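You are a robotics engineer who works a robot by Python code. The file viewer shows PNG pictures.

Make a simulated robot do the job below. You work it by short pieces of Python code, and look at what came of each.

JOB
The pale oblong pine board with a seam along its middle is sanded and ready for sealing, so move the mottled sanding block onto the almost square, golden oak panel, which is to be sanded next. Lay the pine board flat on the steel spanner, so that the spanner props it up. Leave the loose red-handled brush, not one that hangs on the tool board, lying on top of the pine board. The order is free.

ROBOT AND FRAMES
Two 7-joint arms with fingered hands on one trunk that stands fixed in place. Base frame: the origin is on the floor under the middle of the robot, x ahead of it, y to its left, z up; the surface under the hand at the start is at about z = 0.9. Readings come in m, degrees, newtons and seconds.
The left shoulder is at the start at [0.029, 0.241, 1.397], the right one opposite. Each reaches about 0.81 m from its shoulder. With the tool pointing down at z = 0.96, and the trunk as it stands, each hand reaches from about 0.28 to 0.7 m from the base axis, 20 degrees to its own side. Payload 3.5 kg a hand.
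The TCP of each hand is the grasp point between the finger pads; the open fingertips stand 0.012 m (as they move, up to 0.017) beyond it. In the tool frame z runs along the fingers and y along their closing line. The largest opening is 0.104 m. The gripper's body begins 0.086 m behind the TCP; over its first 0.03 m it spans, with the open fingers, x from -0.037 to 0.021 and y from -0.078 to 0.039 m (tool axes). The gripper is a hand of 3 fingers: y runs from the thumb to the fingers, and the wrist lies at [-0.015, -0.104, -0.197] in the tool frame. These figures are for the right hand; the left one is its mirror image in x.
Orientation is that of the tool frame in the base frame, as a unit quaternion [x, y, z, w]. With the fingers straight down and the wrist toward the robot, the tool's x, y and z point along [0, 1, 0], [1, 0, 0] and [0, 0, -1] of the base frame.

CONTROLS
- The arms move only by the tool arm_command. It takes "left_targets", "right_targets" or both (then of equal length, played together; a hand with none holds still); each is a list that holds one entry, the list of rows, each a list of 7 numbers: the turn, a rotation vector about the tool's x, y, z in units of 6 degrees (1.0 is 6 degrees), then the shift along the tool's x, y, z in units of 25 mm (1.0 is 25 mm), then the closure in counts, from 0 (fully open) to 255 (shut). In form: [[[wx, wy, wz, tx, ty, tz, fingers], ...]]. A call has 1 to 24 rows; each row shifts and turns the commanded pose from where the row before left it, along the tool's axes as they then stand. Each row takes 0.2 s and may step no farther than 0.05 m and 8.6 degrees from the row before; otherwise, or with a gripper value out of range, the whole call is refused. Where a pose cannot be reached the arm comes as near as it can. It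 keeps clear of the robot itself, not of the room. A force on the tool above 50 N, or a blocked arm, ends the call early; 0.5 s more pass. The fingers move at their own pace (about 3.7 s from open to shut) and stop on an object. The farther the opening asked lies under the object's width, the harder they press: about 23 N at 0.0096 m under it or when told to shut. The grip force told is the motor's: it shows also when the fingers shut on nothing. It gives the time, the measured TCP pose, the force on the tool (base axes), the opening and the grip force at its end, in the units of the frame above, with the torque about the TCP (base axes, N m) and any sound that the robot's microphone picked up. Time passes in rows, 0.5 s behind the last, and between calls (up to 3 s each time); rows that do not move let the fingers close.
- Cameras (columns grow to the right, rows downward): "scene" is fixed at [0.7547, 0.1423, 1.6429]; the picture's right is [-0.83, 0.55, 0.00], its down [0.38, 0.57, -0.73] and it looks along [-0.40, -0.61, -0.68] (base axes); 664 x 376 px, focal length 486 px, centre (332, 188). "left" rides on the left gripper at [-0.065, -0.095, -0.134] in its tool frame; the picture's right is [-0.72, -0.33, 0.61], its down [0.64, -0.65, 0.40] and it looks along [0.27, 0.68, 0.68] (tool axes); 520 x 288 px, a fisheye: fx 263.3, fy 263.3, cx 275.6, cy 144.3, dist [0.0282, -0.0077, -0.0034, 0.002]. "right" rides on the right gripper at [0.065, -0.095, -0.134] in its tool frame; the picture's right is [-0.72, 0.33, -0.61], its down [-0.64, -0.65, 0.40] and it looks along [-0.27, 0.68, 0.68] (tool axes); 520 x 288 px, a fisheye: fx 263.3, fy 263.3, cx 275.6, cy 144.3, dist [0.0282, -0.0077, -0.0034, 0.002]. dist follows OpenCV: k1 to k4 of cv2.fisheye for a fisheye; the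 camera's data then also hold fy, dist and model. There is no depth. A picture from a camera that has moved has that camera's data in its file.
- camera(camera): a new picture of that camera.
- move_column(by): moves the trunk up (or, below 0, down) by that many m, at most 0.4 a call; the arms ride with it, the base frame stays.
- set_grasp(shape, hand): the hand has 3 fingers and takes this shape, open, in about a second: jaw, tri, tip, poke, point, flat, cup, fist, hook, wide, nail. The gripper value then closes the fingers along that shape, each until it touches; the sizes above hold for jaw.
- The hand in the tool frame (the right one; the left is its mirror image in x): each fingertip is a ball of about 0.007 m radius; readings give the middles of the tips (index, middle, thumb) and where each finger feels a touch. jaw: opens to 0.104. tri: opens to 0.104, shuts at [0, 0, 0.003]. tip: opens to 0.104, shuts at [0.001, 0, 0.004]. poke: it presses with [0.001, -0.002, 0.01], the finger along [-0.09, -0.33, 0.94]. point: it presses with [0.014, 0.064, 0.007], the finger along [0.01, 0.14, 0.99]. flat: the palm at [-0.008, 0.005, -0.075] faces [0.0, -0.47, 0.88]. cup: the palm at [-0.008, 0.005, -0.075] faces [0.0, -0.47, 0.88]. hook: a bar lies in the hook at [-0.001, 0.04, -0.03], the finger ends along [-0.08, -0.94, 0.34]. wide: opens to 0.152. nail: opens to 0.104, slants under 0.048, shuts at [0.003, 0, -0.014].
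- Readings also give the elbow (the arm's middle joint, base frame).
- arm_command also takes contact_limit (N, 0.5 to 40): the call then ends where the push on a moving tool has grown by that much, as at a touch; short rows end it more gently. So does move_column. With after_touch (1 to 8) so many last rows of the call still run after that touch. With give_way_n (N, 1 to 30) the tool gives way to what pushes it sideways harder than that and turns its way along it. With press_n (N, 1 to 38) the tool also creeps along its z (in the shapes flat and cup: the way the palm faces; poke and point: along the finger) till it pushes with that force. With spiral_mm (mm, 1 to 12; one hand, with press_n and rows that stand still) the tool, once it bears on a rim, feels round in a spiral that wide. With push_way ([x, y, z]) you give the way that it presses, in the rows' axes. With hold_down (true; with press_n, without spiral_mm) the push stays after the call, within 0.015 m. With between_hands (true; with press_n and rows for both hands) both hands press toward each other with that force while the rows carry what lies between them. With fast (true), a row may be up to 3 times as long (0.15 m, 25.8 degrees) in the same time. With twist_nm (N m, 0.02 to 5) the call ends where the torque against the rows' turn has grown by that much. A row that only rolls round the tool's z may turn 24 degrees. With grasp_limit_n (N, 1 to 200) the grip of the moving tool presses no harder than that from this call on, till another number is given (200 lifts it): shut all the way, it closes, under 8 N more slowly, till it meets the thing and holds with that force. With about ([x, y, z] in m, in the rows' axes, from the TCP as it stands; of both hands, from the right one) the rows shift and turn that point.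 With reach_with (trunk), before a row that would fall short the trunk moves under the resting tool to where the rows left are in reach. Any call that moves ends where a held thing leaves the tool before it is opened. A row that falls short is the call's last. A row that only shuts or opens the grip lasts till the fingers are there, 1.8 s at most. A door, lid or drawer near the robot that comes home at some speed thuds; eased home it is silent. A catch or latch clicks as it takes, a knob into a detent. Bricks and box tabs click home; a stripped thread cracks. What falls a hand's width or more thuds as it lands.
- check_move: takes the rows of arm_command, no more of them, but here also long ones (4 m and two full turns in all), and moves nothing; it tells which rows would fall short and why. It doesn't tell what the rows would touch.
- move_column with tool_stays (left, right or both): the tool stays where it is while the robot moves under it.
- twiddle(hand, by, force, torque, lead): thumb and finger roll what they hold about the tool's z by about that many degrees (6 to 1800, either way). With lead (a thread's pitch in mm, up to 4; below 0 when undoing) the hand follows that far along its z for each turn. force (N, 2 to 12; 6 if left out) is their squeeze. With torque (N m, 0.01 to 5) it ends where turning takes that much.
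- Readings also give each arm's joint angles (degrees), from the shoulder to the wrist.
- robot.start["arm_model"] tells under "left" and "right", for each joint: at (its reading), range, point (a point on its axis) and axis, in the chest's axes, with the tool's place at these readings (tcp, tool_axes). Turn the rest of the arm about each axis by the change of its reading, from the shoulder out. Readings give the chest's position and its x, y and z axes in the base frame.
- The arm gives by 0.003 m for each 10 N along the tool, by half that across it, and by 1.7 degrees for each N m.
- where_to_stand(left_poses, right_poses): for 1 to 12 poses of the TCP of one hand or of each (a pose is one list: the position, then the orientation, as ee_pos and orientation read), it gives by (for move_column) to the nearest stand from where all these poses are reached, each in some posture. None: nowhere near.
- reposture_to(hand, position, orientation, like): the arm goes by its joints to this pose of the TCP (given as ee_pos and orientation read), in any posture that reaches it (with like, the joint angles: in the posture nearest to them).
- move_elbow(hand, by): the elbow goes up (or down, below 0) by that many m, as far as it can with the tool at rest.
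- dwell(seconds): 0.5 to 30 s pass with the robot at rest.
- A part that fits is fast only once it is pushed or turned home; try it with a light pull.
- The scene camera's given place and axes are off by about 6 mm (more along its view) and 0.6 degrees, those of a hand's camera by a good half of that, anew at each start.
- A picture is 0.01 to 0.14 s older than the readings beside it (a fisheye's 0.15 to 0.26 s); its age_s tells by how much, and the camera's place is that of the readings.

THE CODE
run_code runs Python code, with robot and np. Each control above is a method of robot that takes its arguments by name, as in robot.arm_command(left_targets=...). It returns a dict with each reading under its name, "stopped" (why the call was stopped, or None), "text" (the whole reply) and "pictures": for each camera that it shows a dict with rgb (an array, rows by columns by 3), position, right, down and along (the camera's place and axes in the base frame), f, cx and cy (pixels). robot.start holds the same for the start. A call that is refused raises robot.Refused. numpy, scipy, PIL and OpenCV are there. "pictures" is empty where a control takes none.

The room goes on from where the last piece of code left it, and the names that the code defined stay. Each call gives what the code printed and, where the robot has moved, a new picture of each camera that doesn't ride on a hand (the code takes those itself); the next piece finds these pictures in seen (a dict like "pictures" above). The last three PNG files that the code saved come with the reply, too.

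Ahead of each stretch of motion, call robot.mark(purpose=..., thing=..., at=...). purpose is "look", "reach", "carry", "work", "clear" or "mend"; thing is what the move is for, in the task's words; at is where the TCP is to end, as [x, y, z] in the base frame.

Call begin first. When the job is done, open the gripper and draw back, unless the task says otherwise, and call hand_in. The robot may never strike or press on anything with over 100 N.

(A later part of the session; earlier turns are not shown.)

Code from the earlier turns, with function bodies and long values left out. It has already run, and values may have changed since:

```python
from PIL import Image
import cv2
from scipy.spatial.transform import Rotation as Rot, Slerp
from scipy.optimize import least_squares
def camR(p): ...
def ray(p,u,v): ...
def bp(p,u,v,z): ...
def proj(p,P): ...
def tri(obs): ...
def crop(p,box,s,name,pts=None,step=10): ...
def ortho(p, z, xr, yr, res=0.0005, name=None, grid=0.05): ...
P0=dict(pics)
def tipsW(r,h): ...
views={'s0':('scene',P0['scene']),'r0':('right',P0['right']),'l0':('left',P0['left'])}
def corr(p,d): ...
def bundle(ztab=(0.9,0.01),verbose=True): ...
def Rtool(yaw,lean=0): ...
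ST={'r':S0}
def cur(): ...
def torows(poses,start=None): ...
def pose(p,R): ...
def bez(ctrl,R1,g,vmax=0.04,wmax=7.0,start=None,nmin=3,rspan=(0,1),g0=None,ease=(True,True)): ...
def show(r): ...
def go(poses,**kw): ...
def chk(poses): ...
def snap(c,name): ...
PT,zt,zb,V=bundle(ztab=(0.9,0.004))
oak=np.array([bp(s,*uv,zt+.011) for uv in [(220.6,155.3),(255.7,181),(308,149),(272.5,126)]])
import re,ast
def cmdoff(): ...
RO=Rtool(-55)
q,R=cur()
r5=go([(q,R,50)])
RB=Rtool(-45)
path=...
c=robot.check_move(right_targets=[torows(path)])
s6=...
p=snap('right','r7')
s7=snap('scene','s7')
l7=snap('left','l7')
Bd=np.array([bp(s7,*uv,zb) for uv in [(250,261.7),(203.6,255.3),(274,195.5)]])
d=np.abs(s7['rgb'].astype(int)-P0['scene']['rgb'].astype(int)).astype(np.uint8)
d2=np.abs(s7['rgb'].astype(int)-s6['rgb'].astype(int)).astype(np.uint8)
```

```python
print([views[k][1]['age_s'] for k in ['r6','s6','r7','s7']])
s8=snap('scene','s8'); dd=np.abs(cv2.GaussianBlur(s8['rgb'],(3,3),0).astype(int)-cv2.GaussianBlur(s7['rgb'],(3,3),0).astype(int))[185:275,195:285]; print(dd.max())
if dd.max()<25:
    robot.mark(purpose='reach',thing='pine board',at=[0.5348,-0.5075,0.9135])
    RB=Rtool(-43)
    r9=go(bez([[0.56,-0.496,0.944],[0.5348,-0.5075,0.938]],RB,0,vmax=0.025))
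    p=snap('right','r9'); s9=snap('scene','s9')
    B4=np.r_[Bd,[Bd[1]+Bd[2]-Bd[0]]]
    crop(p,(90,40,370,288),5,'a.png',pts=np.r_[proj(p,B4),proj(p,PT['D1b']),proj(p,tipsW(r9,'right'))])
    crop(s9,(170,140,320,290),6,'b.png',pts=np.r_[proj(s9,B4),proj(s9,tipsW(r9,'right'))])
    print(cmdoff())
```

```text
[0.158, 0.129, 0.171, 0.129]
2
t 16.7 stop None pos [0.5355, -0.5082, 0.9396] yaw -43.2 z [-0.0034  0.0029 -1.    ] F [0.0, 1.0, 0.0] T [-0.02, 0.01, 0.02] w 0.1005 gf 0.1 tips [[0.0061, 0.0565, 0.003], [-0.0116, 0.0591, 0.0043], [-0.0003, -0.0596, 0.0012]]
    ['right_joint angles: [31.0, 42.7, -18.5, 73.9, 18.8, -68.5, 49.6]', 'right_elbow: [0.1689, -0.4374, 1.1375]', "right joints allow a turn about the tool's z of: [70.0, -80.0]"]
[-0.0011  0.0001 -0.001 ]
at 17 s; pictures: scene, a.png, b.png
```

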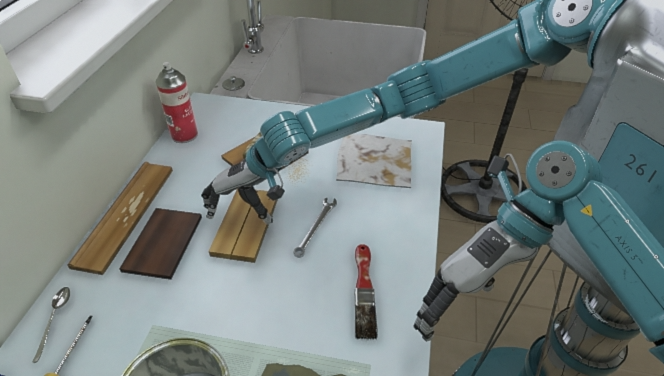

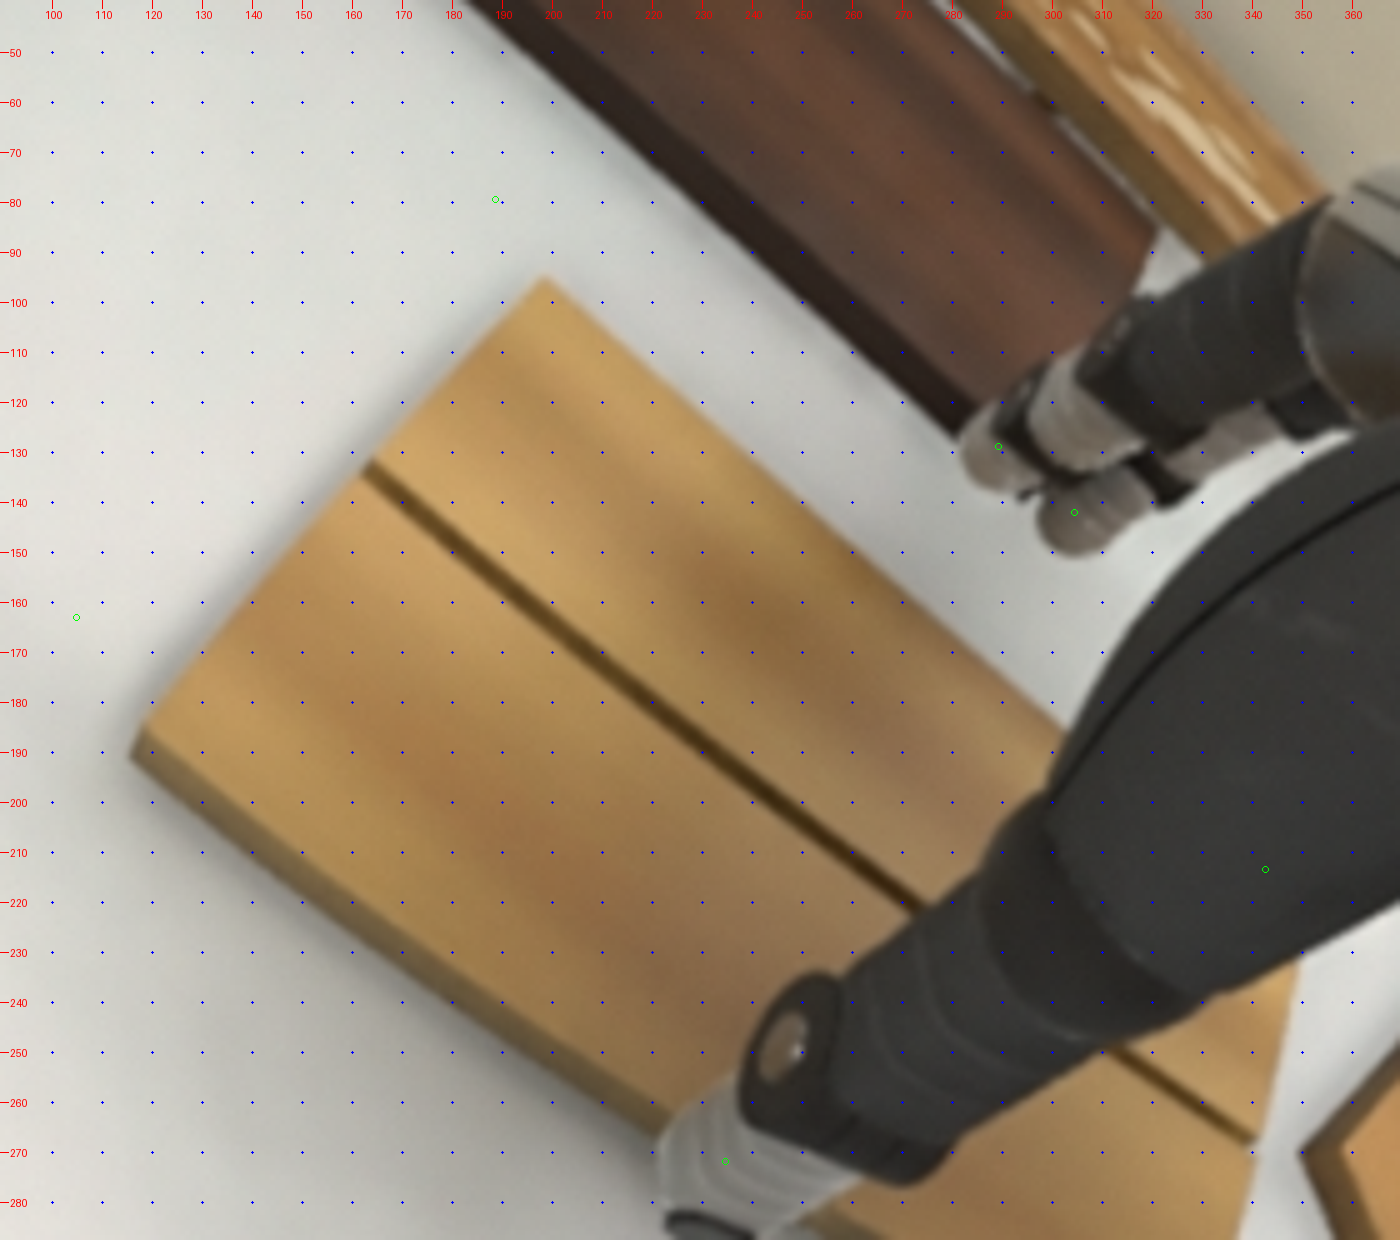

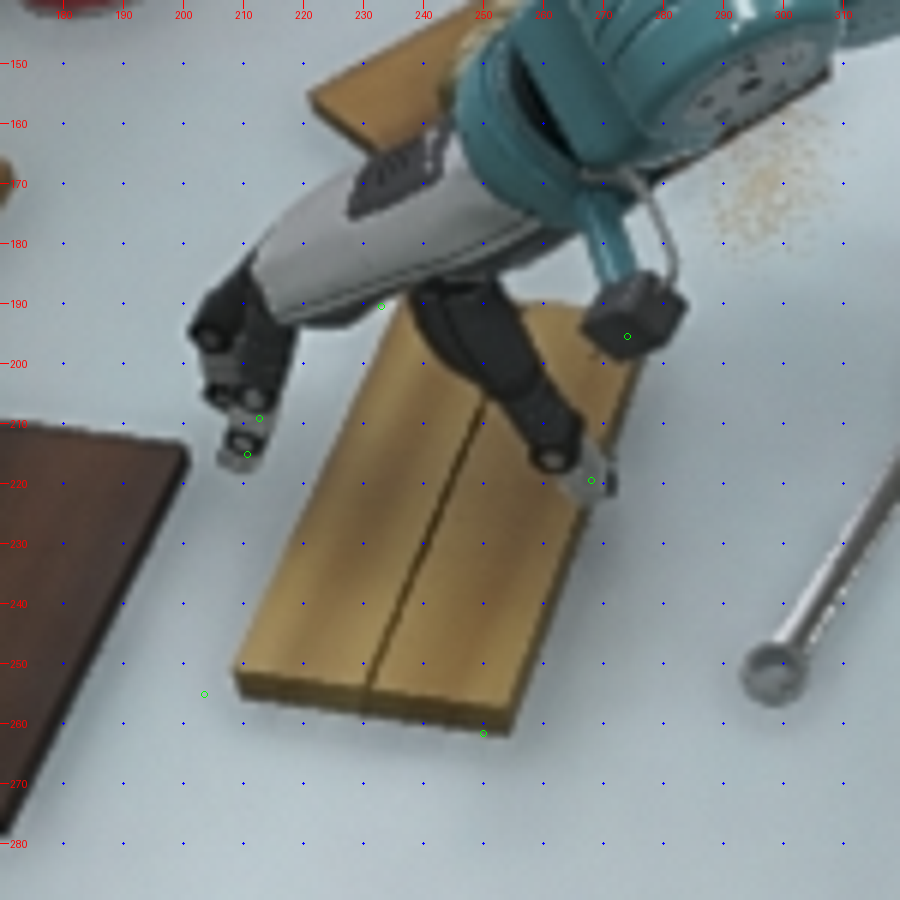

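```python
pb=snap('right','r9b'); s9b=snap('scene','s9b')
print([views[k][1]['age_s'] for k in ['r9','s9','r9b','s9b']])
print(np.abs(cv2.GaussianBlur(pb['rgb'],(3,3),0).astype(int)-cv2.GaussianBlur(p['rgb'],(3,3),0).astype(int))[80:260,100:240].max())
print('scene',[bp(s9,*uv,zb) for uv in [(254.3,257.3),(208.2,251),(230.7,254.2)]])
H=np.array([bp(p,*uv,zb) for uv in [(118.2,184.3),(198.5,94.2),(162.7,132.8),(340.7,268.3)]]);print('hand',H,(H[2]+H[3])/2,np.degrees(np.arctan2(*(H[2]-H[3])[[1,0]])),np.linalg.norm(H[2]-H[3]))
crop(pb,(0,0,520,288),3,'a.png',step=20,pts=proj(pb,np.r_[H,[PT['D1b'],PT['oak1'],PT['D2t']],oak]))
```

```text
[0.173, 0.131, 0.173, 0.131]
4
scene [array([ 0.5512, -0.4159,  0.916 ]), array([ 0.6175, -0.4779,  0.916 ]), array([ 0.5851, -0.4472,  0.916 ])]
hand [[ 0.55   -0.4181  0.916 ]
 [ 0.6162 -0.4797  0.916 ]
 [ 0.5828 -0.449   0.916 ]
 [ 0.4604 -0.5793  0.916 ]] [ 0.5216 -0.5141  0.916 ] 46.79135221305172 0.17872957287141839
at 17 s; pictures: a.png
```

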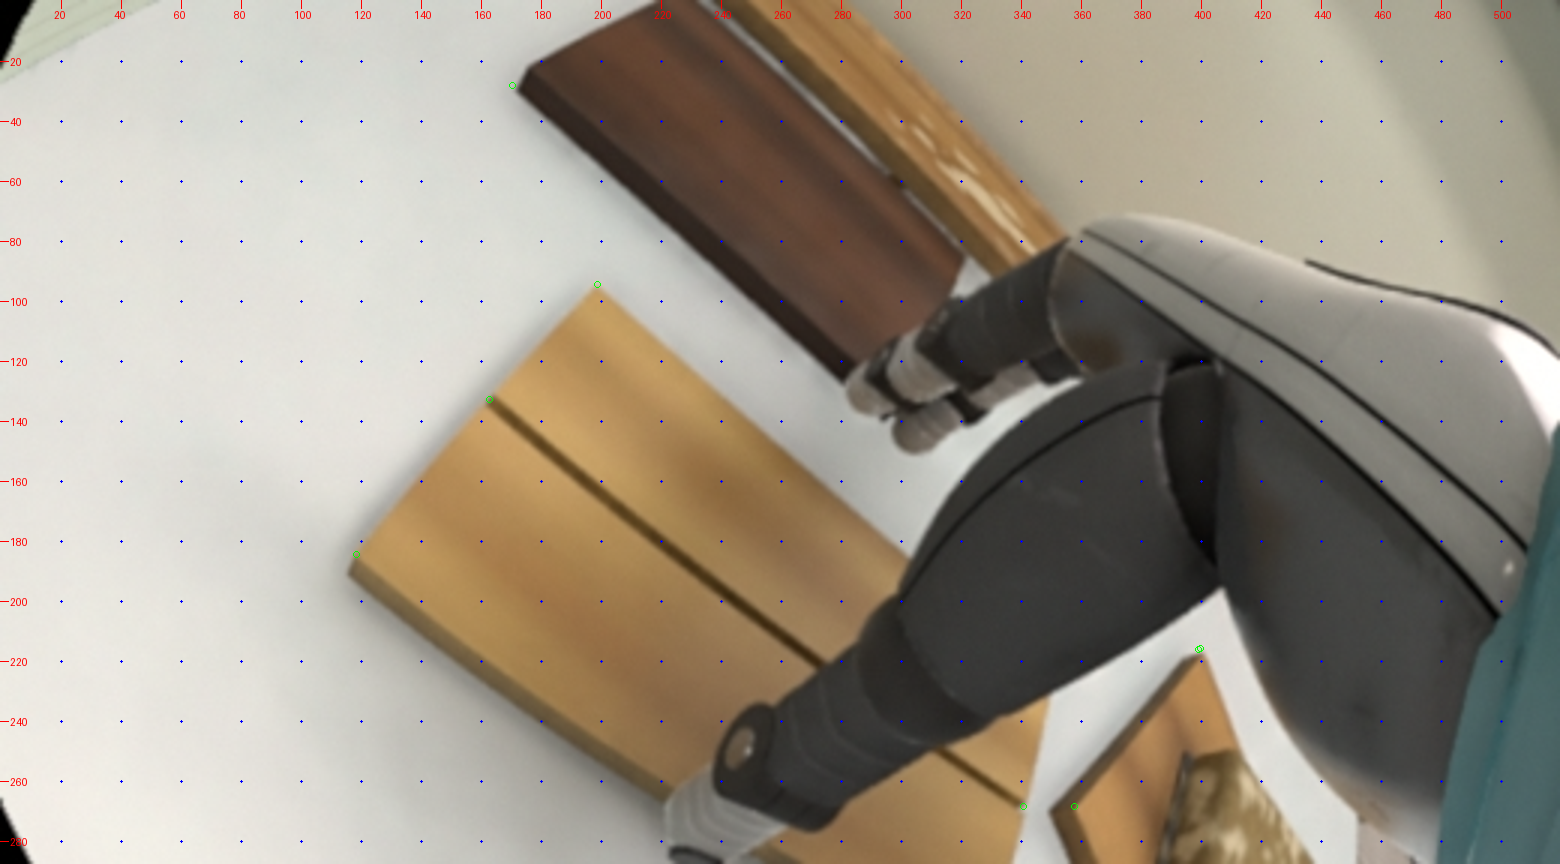

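```python
robot.mark(purpose='reach',thing='pine board',at=[0.5225,-0.5135,0.9135])
RB=Rtool(-43.1); c0=np.array([0.5226,-0.5135,0])
path=[(np.array([0.529,-0.5108,0.938]),RB,0),(c0+[0.001,0.0004,0.934],RB,0)]+[(c0+[0,0,z],RB,0) for z in [0.929,0.924,0.9195,0.916,0.9142]]
r10=go(path,contact_limit=4)
p=snap('right','r10'); crop(p,(90,40,370,288),4,'a.png',pts=proj(p,H))
if r10['stopped'] is None and r10['right_ee_pos'][2]<0.9145:
    q,R=cur()
    r11=go([(q,R,70)],grasp_limit_n=18)
    p=snap('right','r11'); crop(p,(90,40,370,288),5,'b.png',pts=proj(p,H))
```

```text
t 18.7 stop None pos [0.521, -0.5148, 0.914] yaw -42.7 z [ 0.0008 -0.0018 -1.    ] F [-1.2, 0.7, -0.2] T [0.0, -0.01, 0.01] w 0.1005 gf 0.0 tips [[0.0061, 0.0565, 0.003], [-0.0116, 0.0591, 0.0043], [-0.0003, -0.0596, 0.0012]]
    ['right_joint angles: [26.7, 43.1, -17.7, 73.8, 18.1, -64.3, 50.6]', 'right_elbow: [0.1509, -0.4396, 1.1317]', "right joints allow a turn about the tool's z of: [70.0, -80.0]"]
t 19.8 stop None pos [0.521, -0.5143, 0.9149] yaw -42.7 z [ 0.0034 -0.0029 -1.    ] F [1.1, -1.6, 1.1] T [-0.07, -0.13, -0.01] w 0.0935 gf 18.1 tips [[0.0061, 0.0513, 0.0052], [-0.0109, 0.0508, 0.0039], [-0.0001, -0.0504, 0.0033]]
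    ['right_mean force: [0.07, 0.15, 0.9]', 'right_touch: [[0.0061, 0.0457, -0.0019], [-0.0104, 0.0458, 0.0038], [-0.0003, -0.0443, -0.0023]]', 'right_joint angles: [26.7, 43.1, -17.7, 73.9, 18.0, -64.3, 50.7]', 'right_elbow: [0.1547, -0.4406, 1.1281]', "right joints allow a turn about the tool's z of: [70.0, -80.0]"]
at 20 s; pictures: scene, a.png, b.png
```

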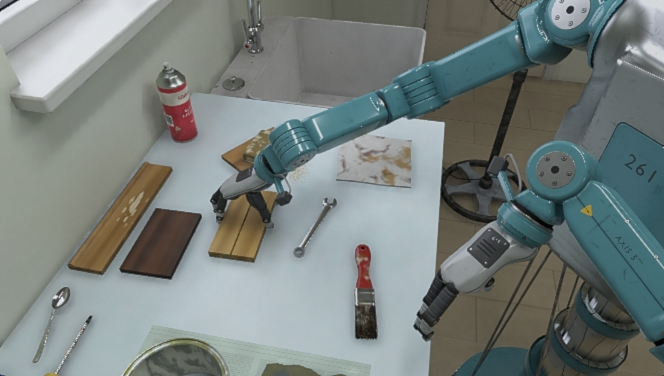

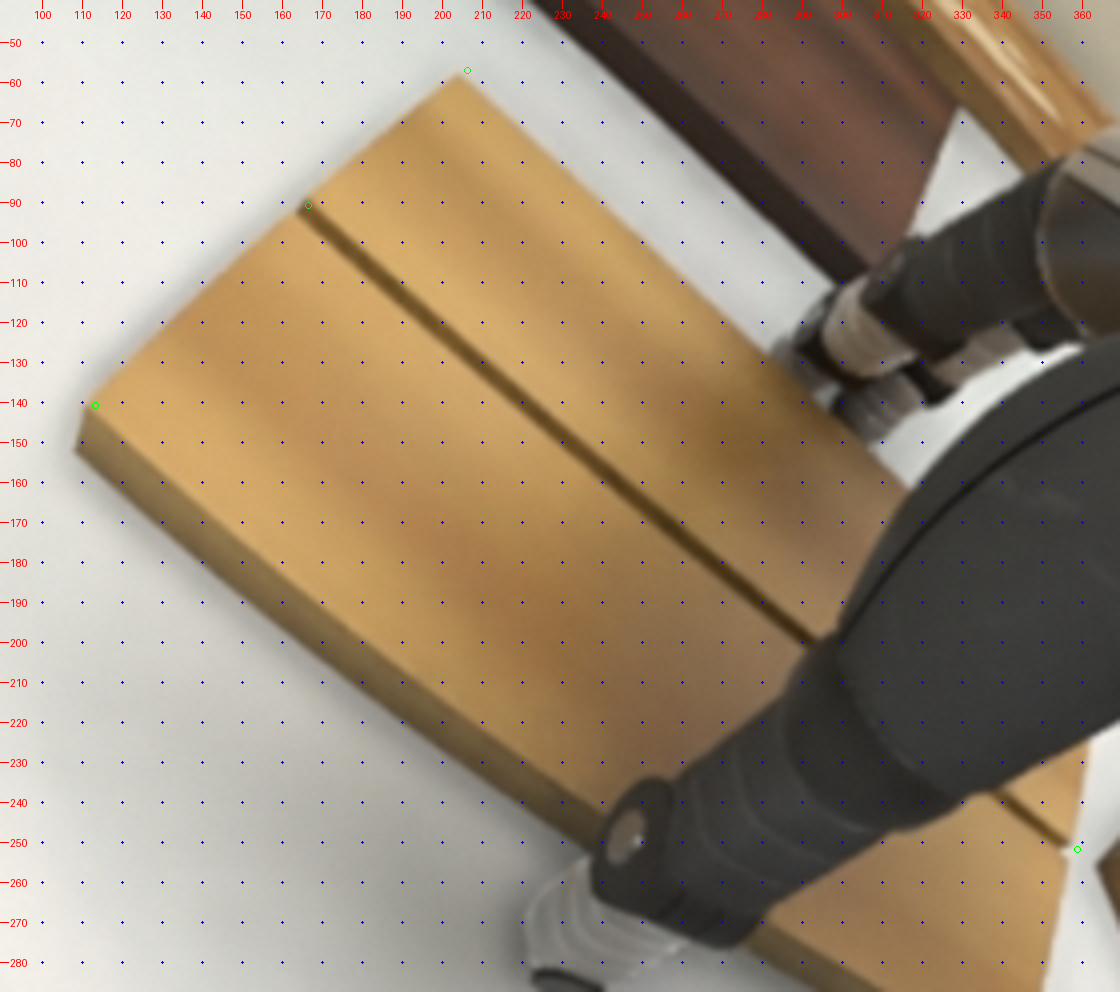

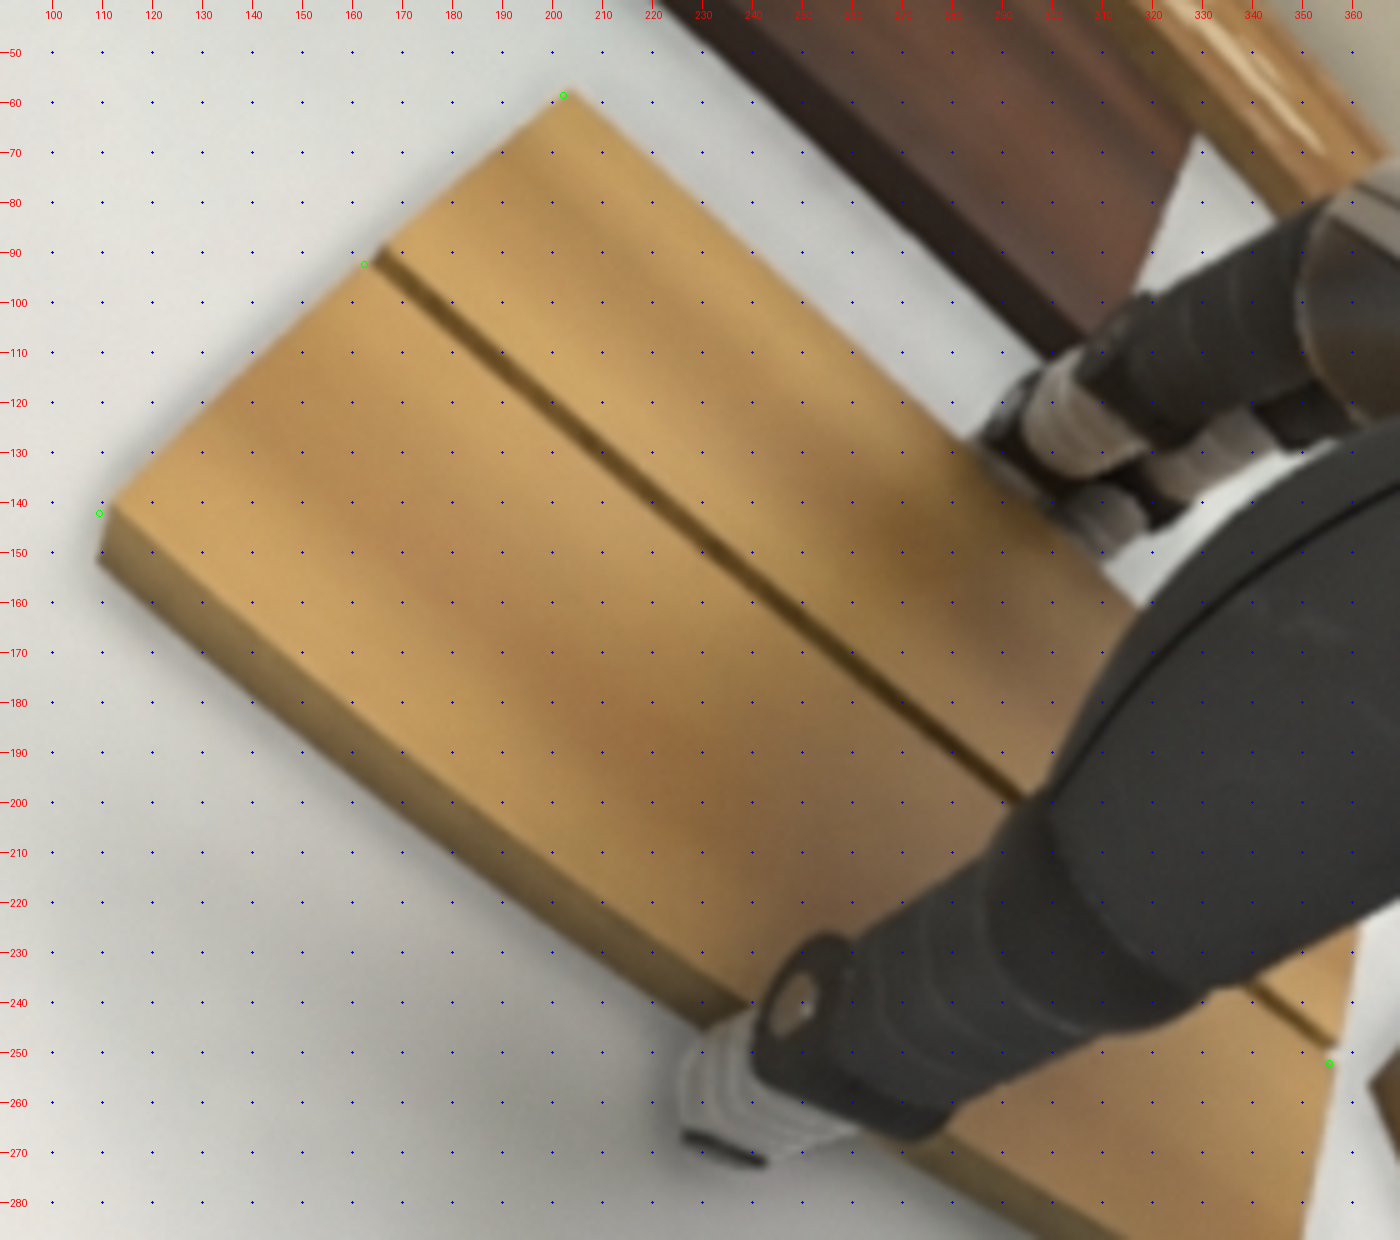

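```python
q,R=cur()
Hh=np.array([bp(p,*uv,0.9165) for uv in [(111.6,139.8),(203.6,57.2),(165.3,90.3),(356.7,249.3)]])
Ht=R.inv().apply(Hh-q); print(Ht,(Ht[2]+Ht[3])/2)
ims=[ortho(V[v],0.905,(0.31,0.50),(-0.51,-0.36),0.0002,grid=0.01) for v in ['s0','r0']]
Image.fromarray(np.hstack([np.array(i) for i in ims])).save('a.png')
crop(p,(0,0,520,288),3,'b.png',step=20,pts=proj(p,[PT['ring']]))
crop(P0['scene'],(285,190,345,262),14,'c.png',step=5)
```

```text
[[ 0.0903 -0.0424 -0.0018]
 [ 0.0901  0.048  -0.0014]
 [ 0.0896  0.0033 -0.0016]
 [-0.0891  0.0023 -0.0016]] [ 0.0002  0.0028 -0.0016]
at 20 s; pictures: a.png, b.png, c.png
```

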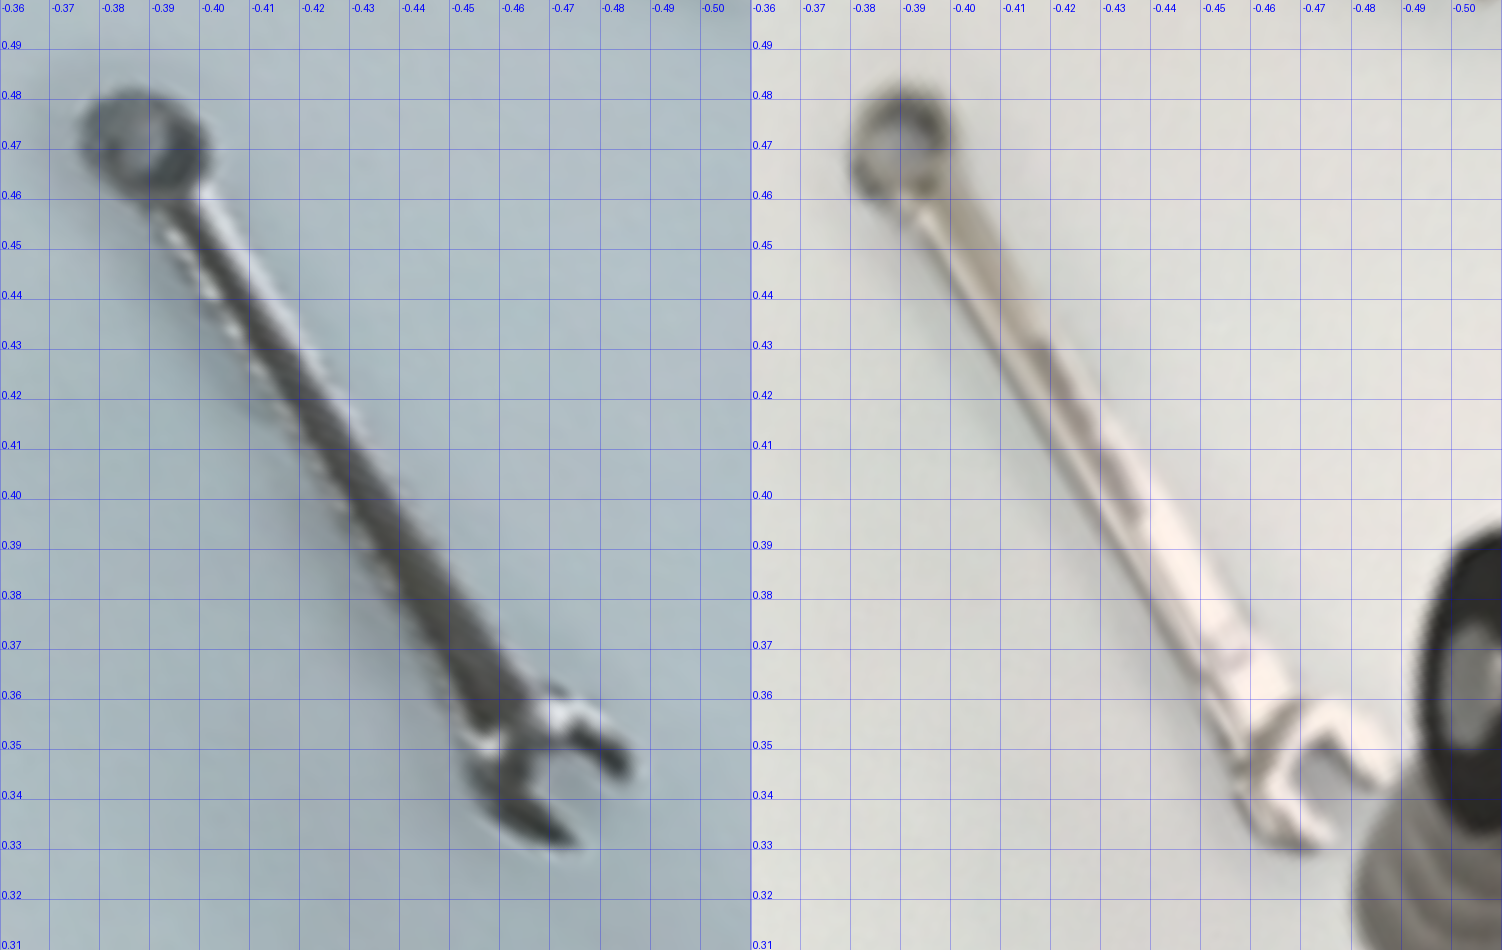

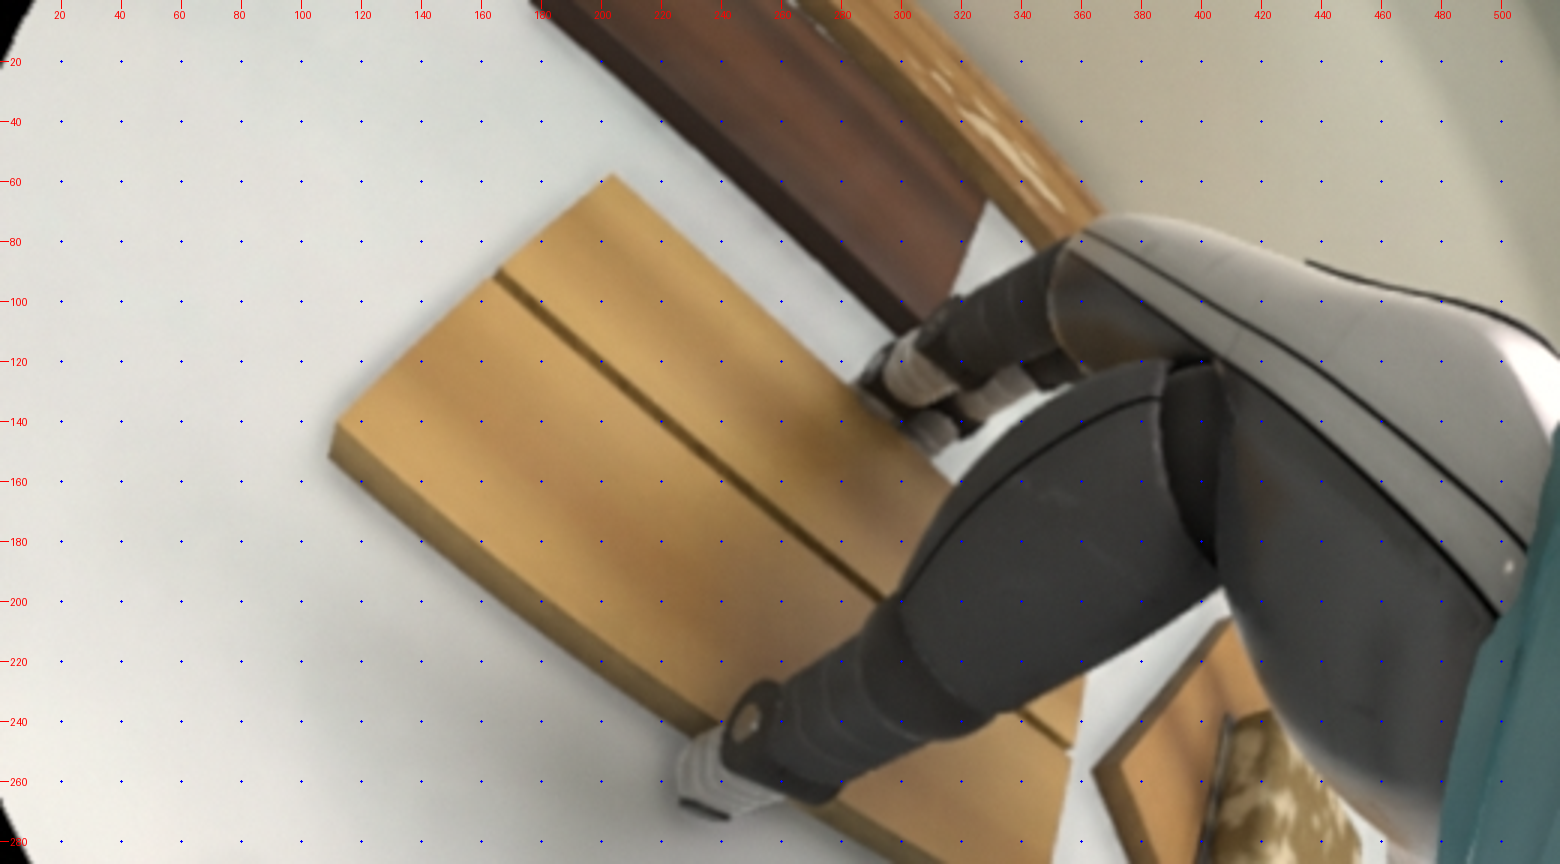

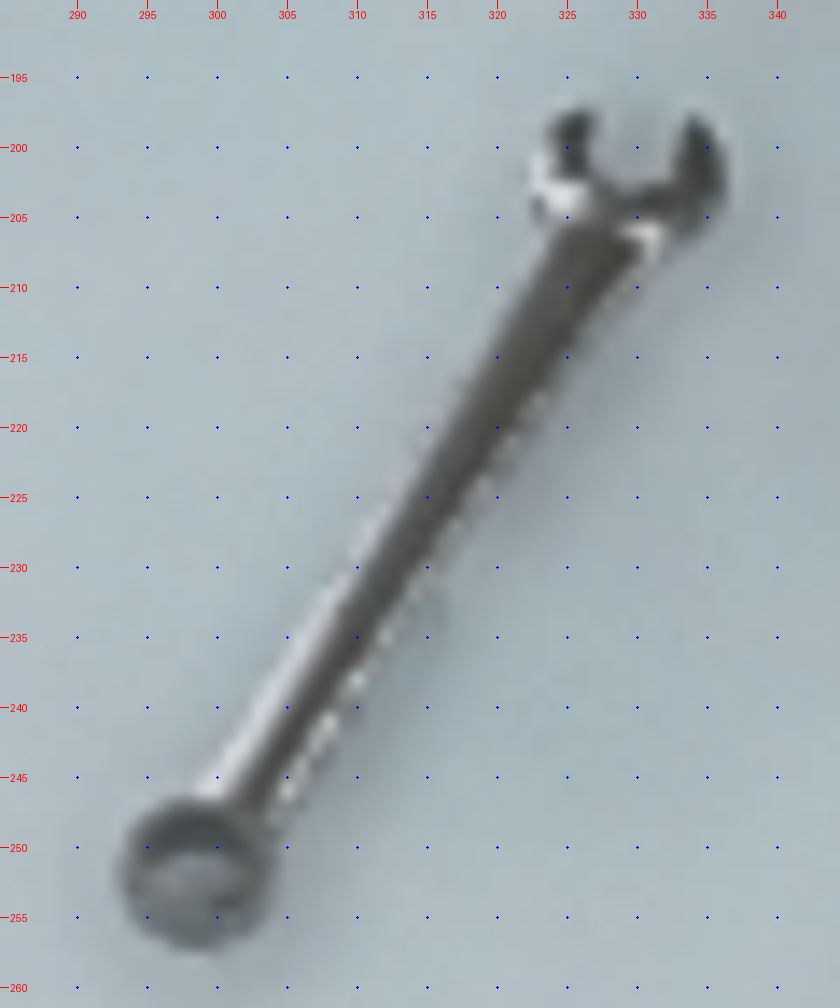

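```python
robot.mark(purpose='carry',thing='pine board',at=[0.407,-0.4295,0.921])
q,R=cur(); RS=Rot.from_euler('z',-14.0,degrees=True)*R
path=bez([[q[0],q[1],0.965],[q[0]-.015,q[1]+.01,0.96],[0.407,-0.4295,0.965],[0.407,-0.4295,0.932]],RS,70,vmax=0.022,rspan=(0.12,0.9))
c=robot.check_move(right_targets=[torows(path)]); print(c['text'],len(path))
if c['text'].startswith('every row'):
    r12=go(path)
    p=snap('right','r12'); s12=snap('scene','s12'); l12=snap('left','l12')
    q,R=cur(); Hw=q+R.apply(Ht)
    crop(p,(90,40,370,288),4,'a.png',pts=proj(p,Hw))
    SP=np.array([[0.471,-0.3895,0.906],[0.346,-0.4705,0.906]])
    crop(s12,(260,150,390,280),9,'b.png',pts=np.r_[proj(s12,Hw),proj(s12,SP)])
    crop(l12,(420,0,520,100),8,'c.png',pts=np.r_[proj(l12,Hw),proj(l12,SP)])
    print(cmdoff())
```

```text
every row is in reach
right fingertips at the last pose, as now bent (base frame): [[0.441, -0.469, 0.926], [0.426, -0.477, 0.927], [0.38, -0.387, 0.927]] 11
t 22.6 stop None pos [0.4076, -0.4285, 0.9309] yaw -56.9 z [ 0.0006 -0.0019 -1.    ] F [-0.7, -0.5, -1.7] T [-0.04, 0.01, -0.01] w 0.0919 gf 18.2 tips [[0.0057, 0.0515, 0.0051], [-0.0109, 0.0508, 0.0039], [-0.001, -0.0497, 0.0039]]
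    ['right_touch: [[0.0057, 0.0458, -0.0013], [-0.0114, 0.0461, 0.0038], [-0.0005, -0.0441, -0.0012]]', 'right_joint angles: [5.4, 44.2, -13.5, 111.4, 7.4, -91.7, 77.9]', 'right_elbow: [0.0765, -0.446, 1.1083]', "right joints allow a turn about the tool's z of: [40.0, -70.0]"]
[0.0002 0.0003 0.    ]
at 23 s; pictures: scene, a.png, b.png, c.png
```

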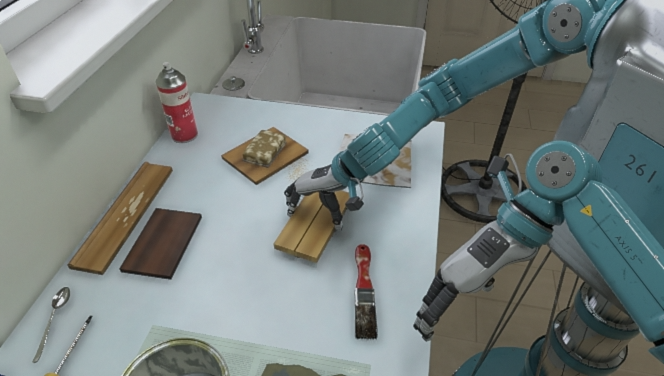

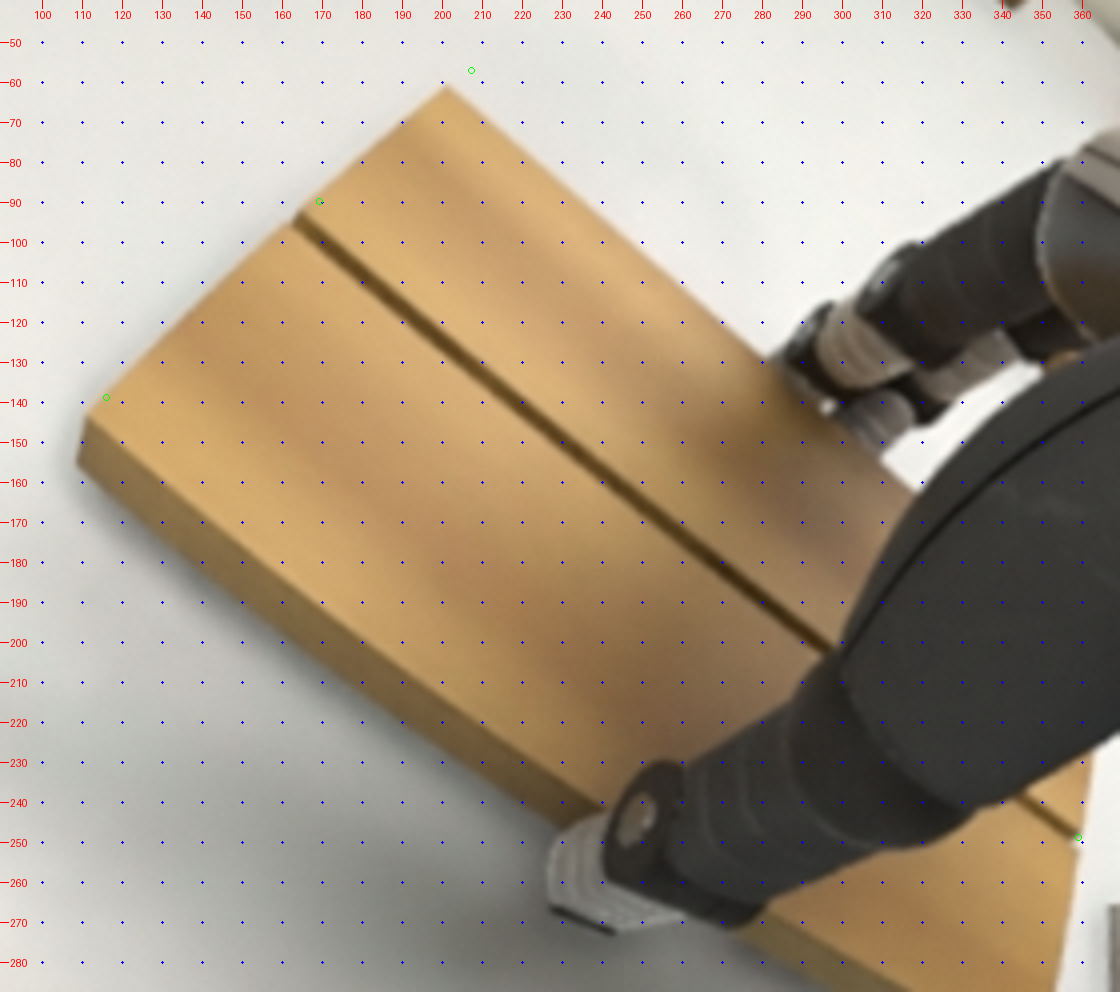

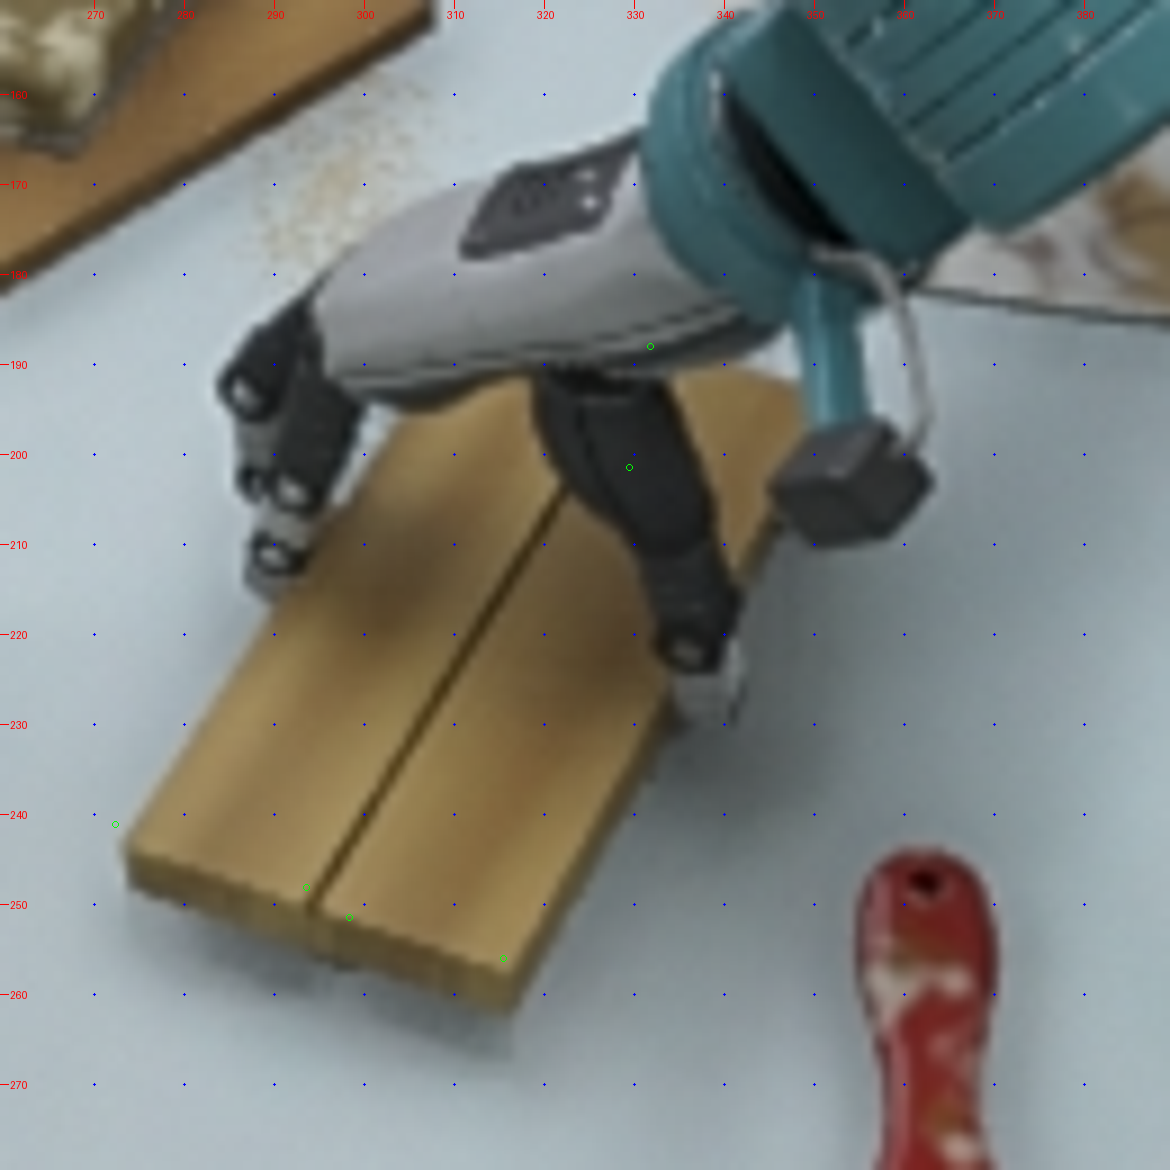

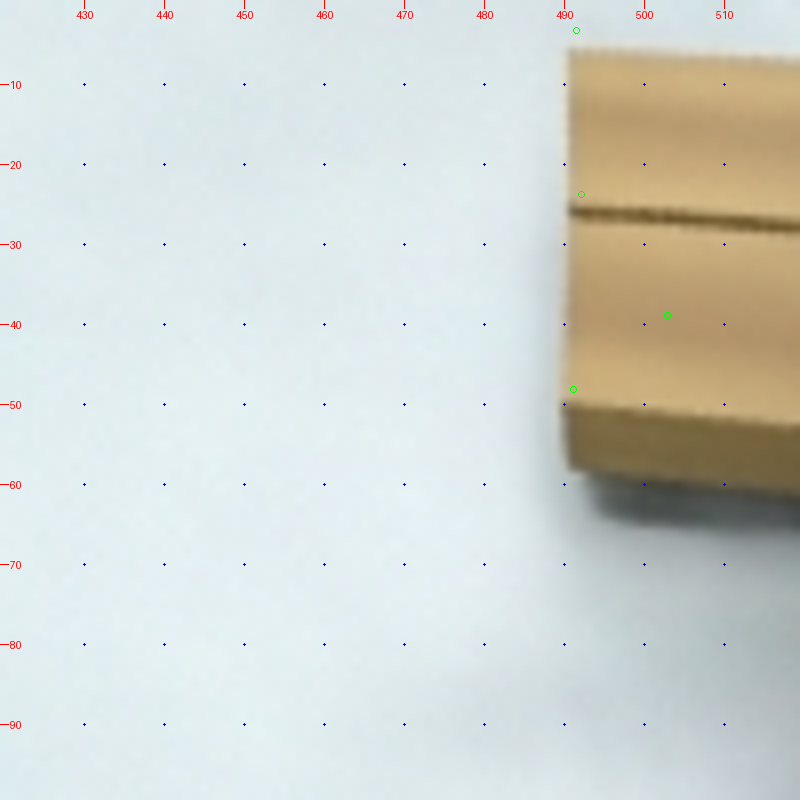

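```python
# left camera is static: fix its small rotation with landmarks
crop(l7,(300,0,520,165),6,'a.png',pts=proj(l12,np.array([PT[n] for n in ['A','B','ring','rag','spot']])))
print(np.array(l7['position'])-l12['position'],np.array(l7['along'])-l12['along'])
BM={'n':(0.09,-0.045,0),'f':(0.09,0.045,0),'s':(0.09,0,0),'e':(-0.09,0,0),'nb':(0.09,-0.045,0.015),'fb':(0.09,0.045,0.015),'n2':(-0.09,-0.045,0),'f2':(-0.09,0.045,0),'n2b':(-0.09,-0.045,0.015)}
def fitboard(obs,q,R):
    def res(x):
        RR=R*Rot.from_rotvec(x[3:]); return np.concatenate([(proj(c,q+x[:3]+RR.apply(BM[k]))[0]-uv)/s for c,k,uv,s in obs])
    s=least_squares(res,np.zeros(6),x_scale=0.01); RR=R*Rot.from_rotvec(s.x[3:]); c=q+s.x[:3]
    M=RR.as_matrix(); print('centre top',c,'axis',np.degrees(np.arctan2(M[1,0],M[0,0])),'pitch,roll',np.degrees(np.arcsin(M[2,:2])),'res',s.fun.round(1))
    print('spanner ends in board frame',RR.inv().apply(SP-c)); return c,RR
obs=[(s12,'n',(317,257.4),.5),(s12,'f',(273,243.2),.5),(s12,'s',(294.4,250.3),.5),(s12,'nb',(316.6,262.4),.5),(s12,'fb',(273.7,248),.5),
(l12,'n',(489.4,49.6),1),(l12,'f',(490.2,5.4),1),(l12,'s',(490.3,25.8),1),(l12,'nb',(490.3,58.2),1),
(p,'n',(111.2,142.7),2),(p,'f',(201.2,60.7),2),(p,'s',(163.4,93.8),2),(p,'e',(359.5,249.8),2),(p,'nb',(108.2,155.3),2)]
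cB,RBd=fitboard(obs,q,R)
u=(SP[0]-SP[1]);u/=np.linalg.norm(u);n=np.array([u[1],-u[0],0]);print('lateral',(cB-SP.mean(0))@n,'along',(cB-SP.mean(0))@u)
```

```text
[-0.0001  0.      0.    ] [ 0.     -0.0001  0.    ]
centre top [ 0.4095 -0.4282  0.932 ] axis 33.514015404841864 pitch,roll [-1.0221 -0.7498] res [-1.2  0.1  0.5 -0.1  0.2 -0.2  0.3  0.   0.6  0.2  0.9  0.8  0.2  0.4  0.5  0.6  0.4  0.  -0.2 -0.4  0.2 -0.8 -0.4 -0.8 -0.1 -0.3  0.  -0.6]
spanner ends in board frame [[ 0.0731  0.002   0.0246]
 [-0.0759  0.0005  0.0273]]
lateral -0.000940392812318674 along 0.0018604896486287554
at 23 s; pictures: a.png
```

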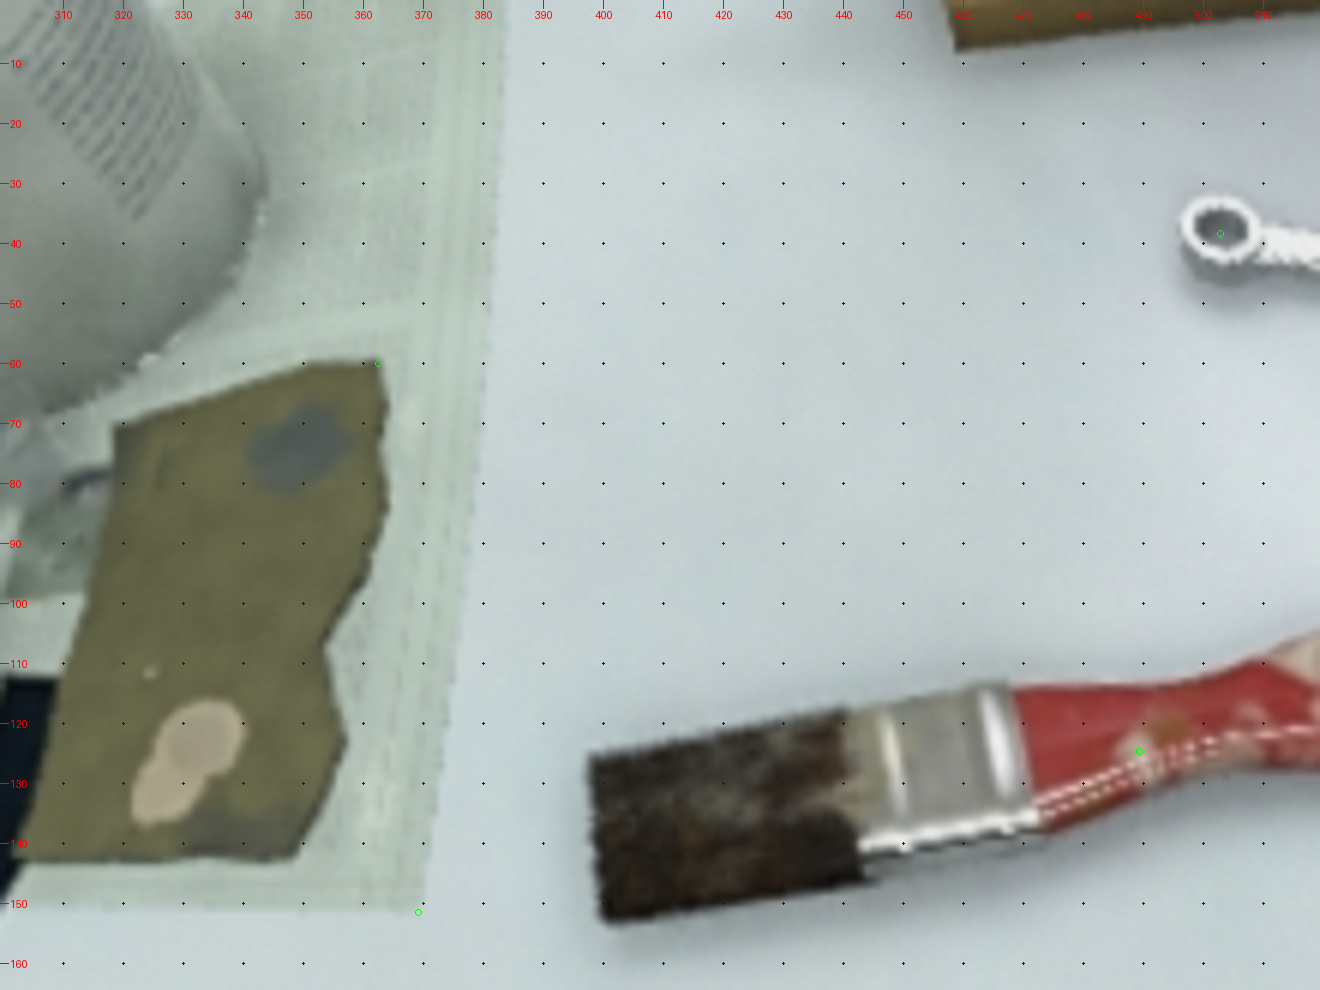

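```python
robot.mark(purpose='carry',thing='pine board',at=[0.4064,-0.4308,0.921])
q,R=cur(); d=0.0012*n-0.0023*u
R2=Rot.from_rotvec(np.radians(1.7*n-0.5*u+np.array([0,0,-0.4])))*R
path=[(q+d-[0,0,0.003],R2,70)]+[(q+d-[0,0,z],R2,70) for z in [0.006,0.008,0.0095,0.011,0.0125,0.014,0.0155]]
r13=go(path,contact_limit=2.5)
p=snap('right','r13'); s13=snap('scene','s13'); l13=snap('left','l13')
q,R=cur()
crop(p,(90,40,370,288),4,'a.png')
crop(s13,(260,160,390,280),9,'b.png',pts=proj(s13,SP))
crop(l13,(420,0,520,100),8,'c.png',pts=proj(l13,SP))
```

```text
t 24.2 stop stopped in row 6 (right hand): the force on the tool changed by as much as was asked; the commanded pose now lies on the row's line, as far along as the tool got pos [0.4066, -0.4302, 0.9221] yaw -57.4 z [ 0.0241  0.0029 -0.9997] F [0.0, 0.2, -1.2] T [-0.01, -0.04, -0.02] w 0.0927 gf 18.1 tips [[0.0061, 0.0503, 0.005], [-0.011, 0.049, 0.0043], [-0.0013, -0.0517, 0.0042]]
    ['right_touch: [[0.0064, 0.0439, -0.0004], [-0.011, 0.044, 0.0033], [-0.0005, -0.0456, -0.0016]]', 'right_joint angles: [3.7, 43.8, -12.9, 110.8, 6.2, -89.1, 79.2]', 'right_elbow: [0.0701, -0.4446, 1.1027]', "right joints allow a turn about the tool's z of: [40.0, -70.0]", "stopped in row 6 (right hand): the force on the tool changed by as much as was asked; the commanded pose now lies on the row's line, as far along as the tool got"]
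at 24 s; pictures: scene, a.png, b.png, c.png
```

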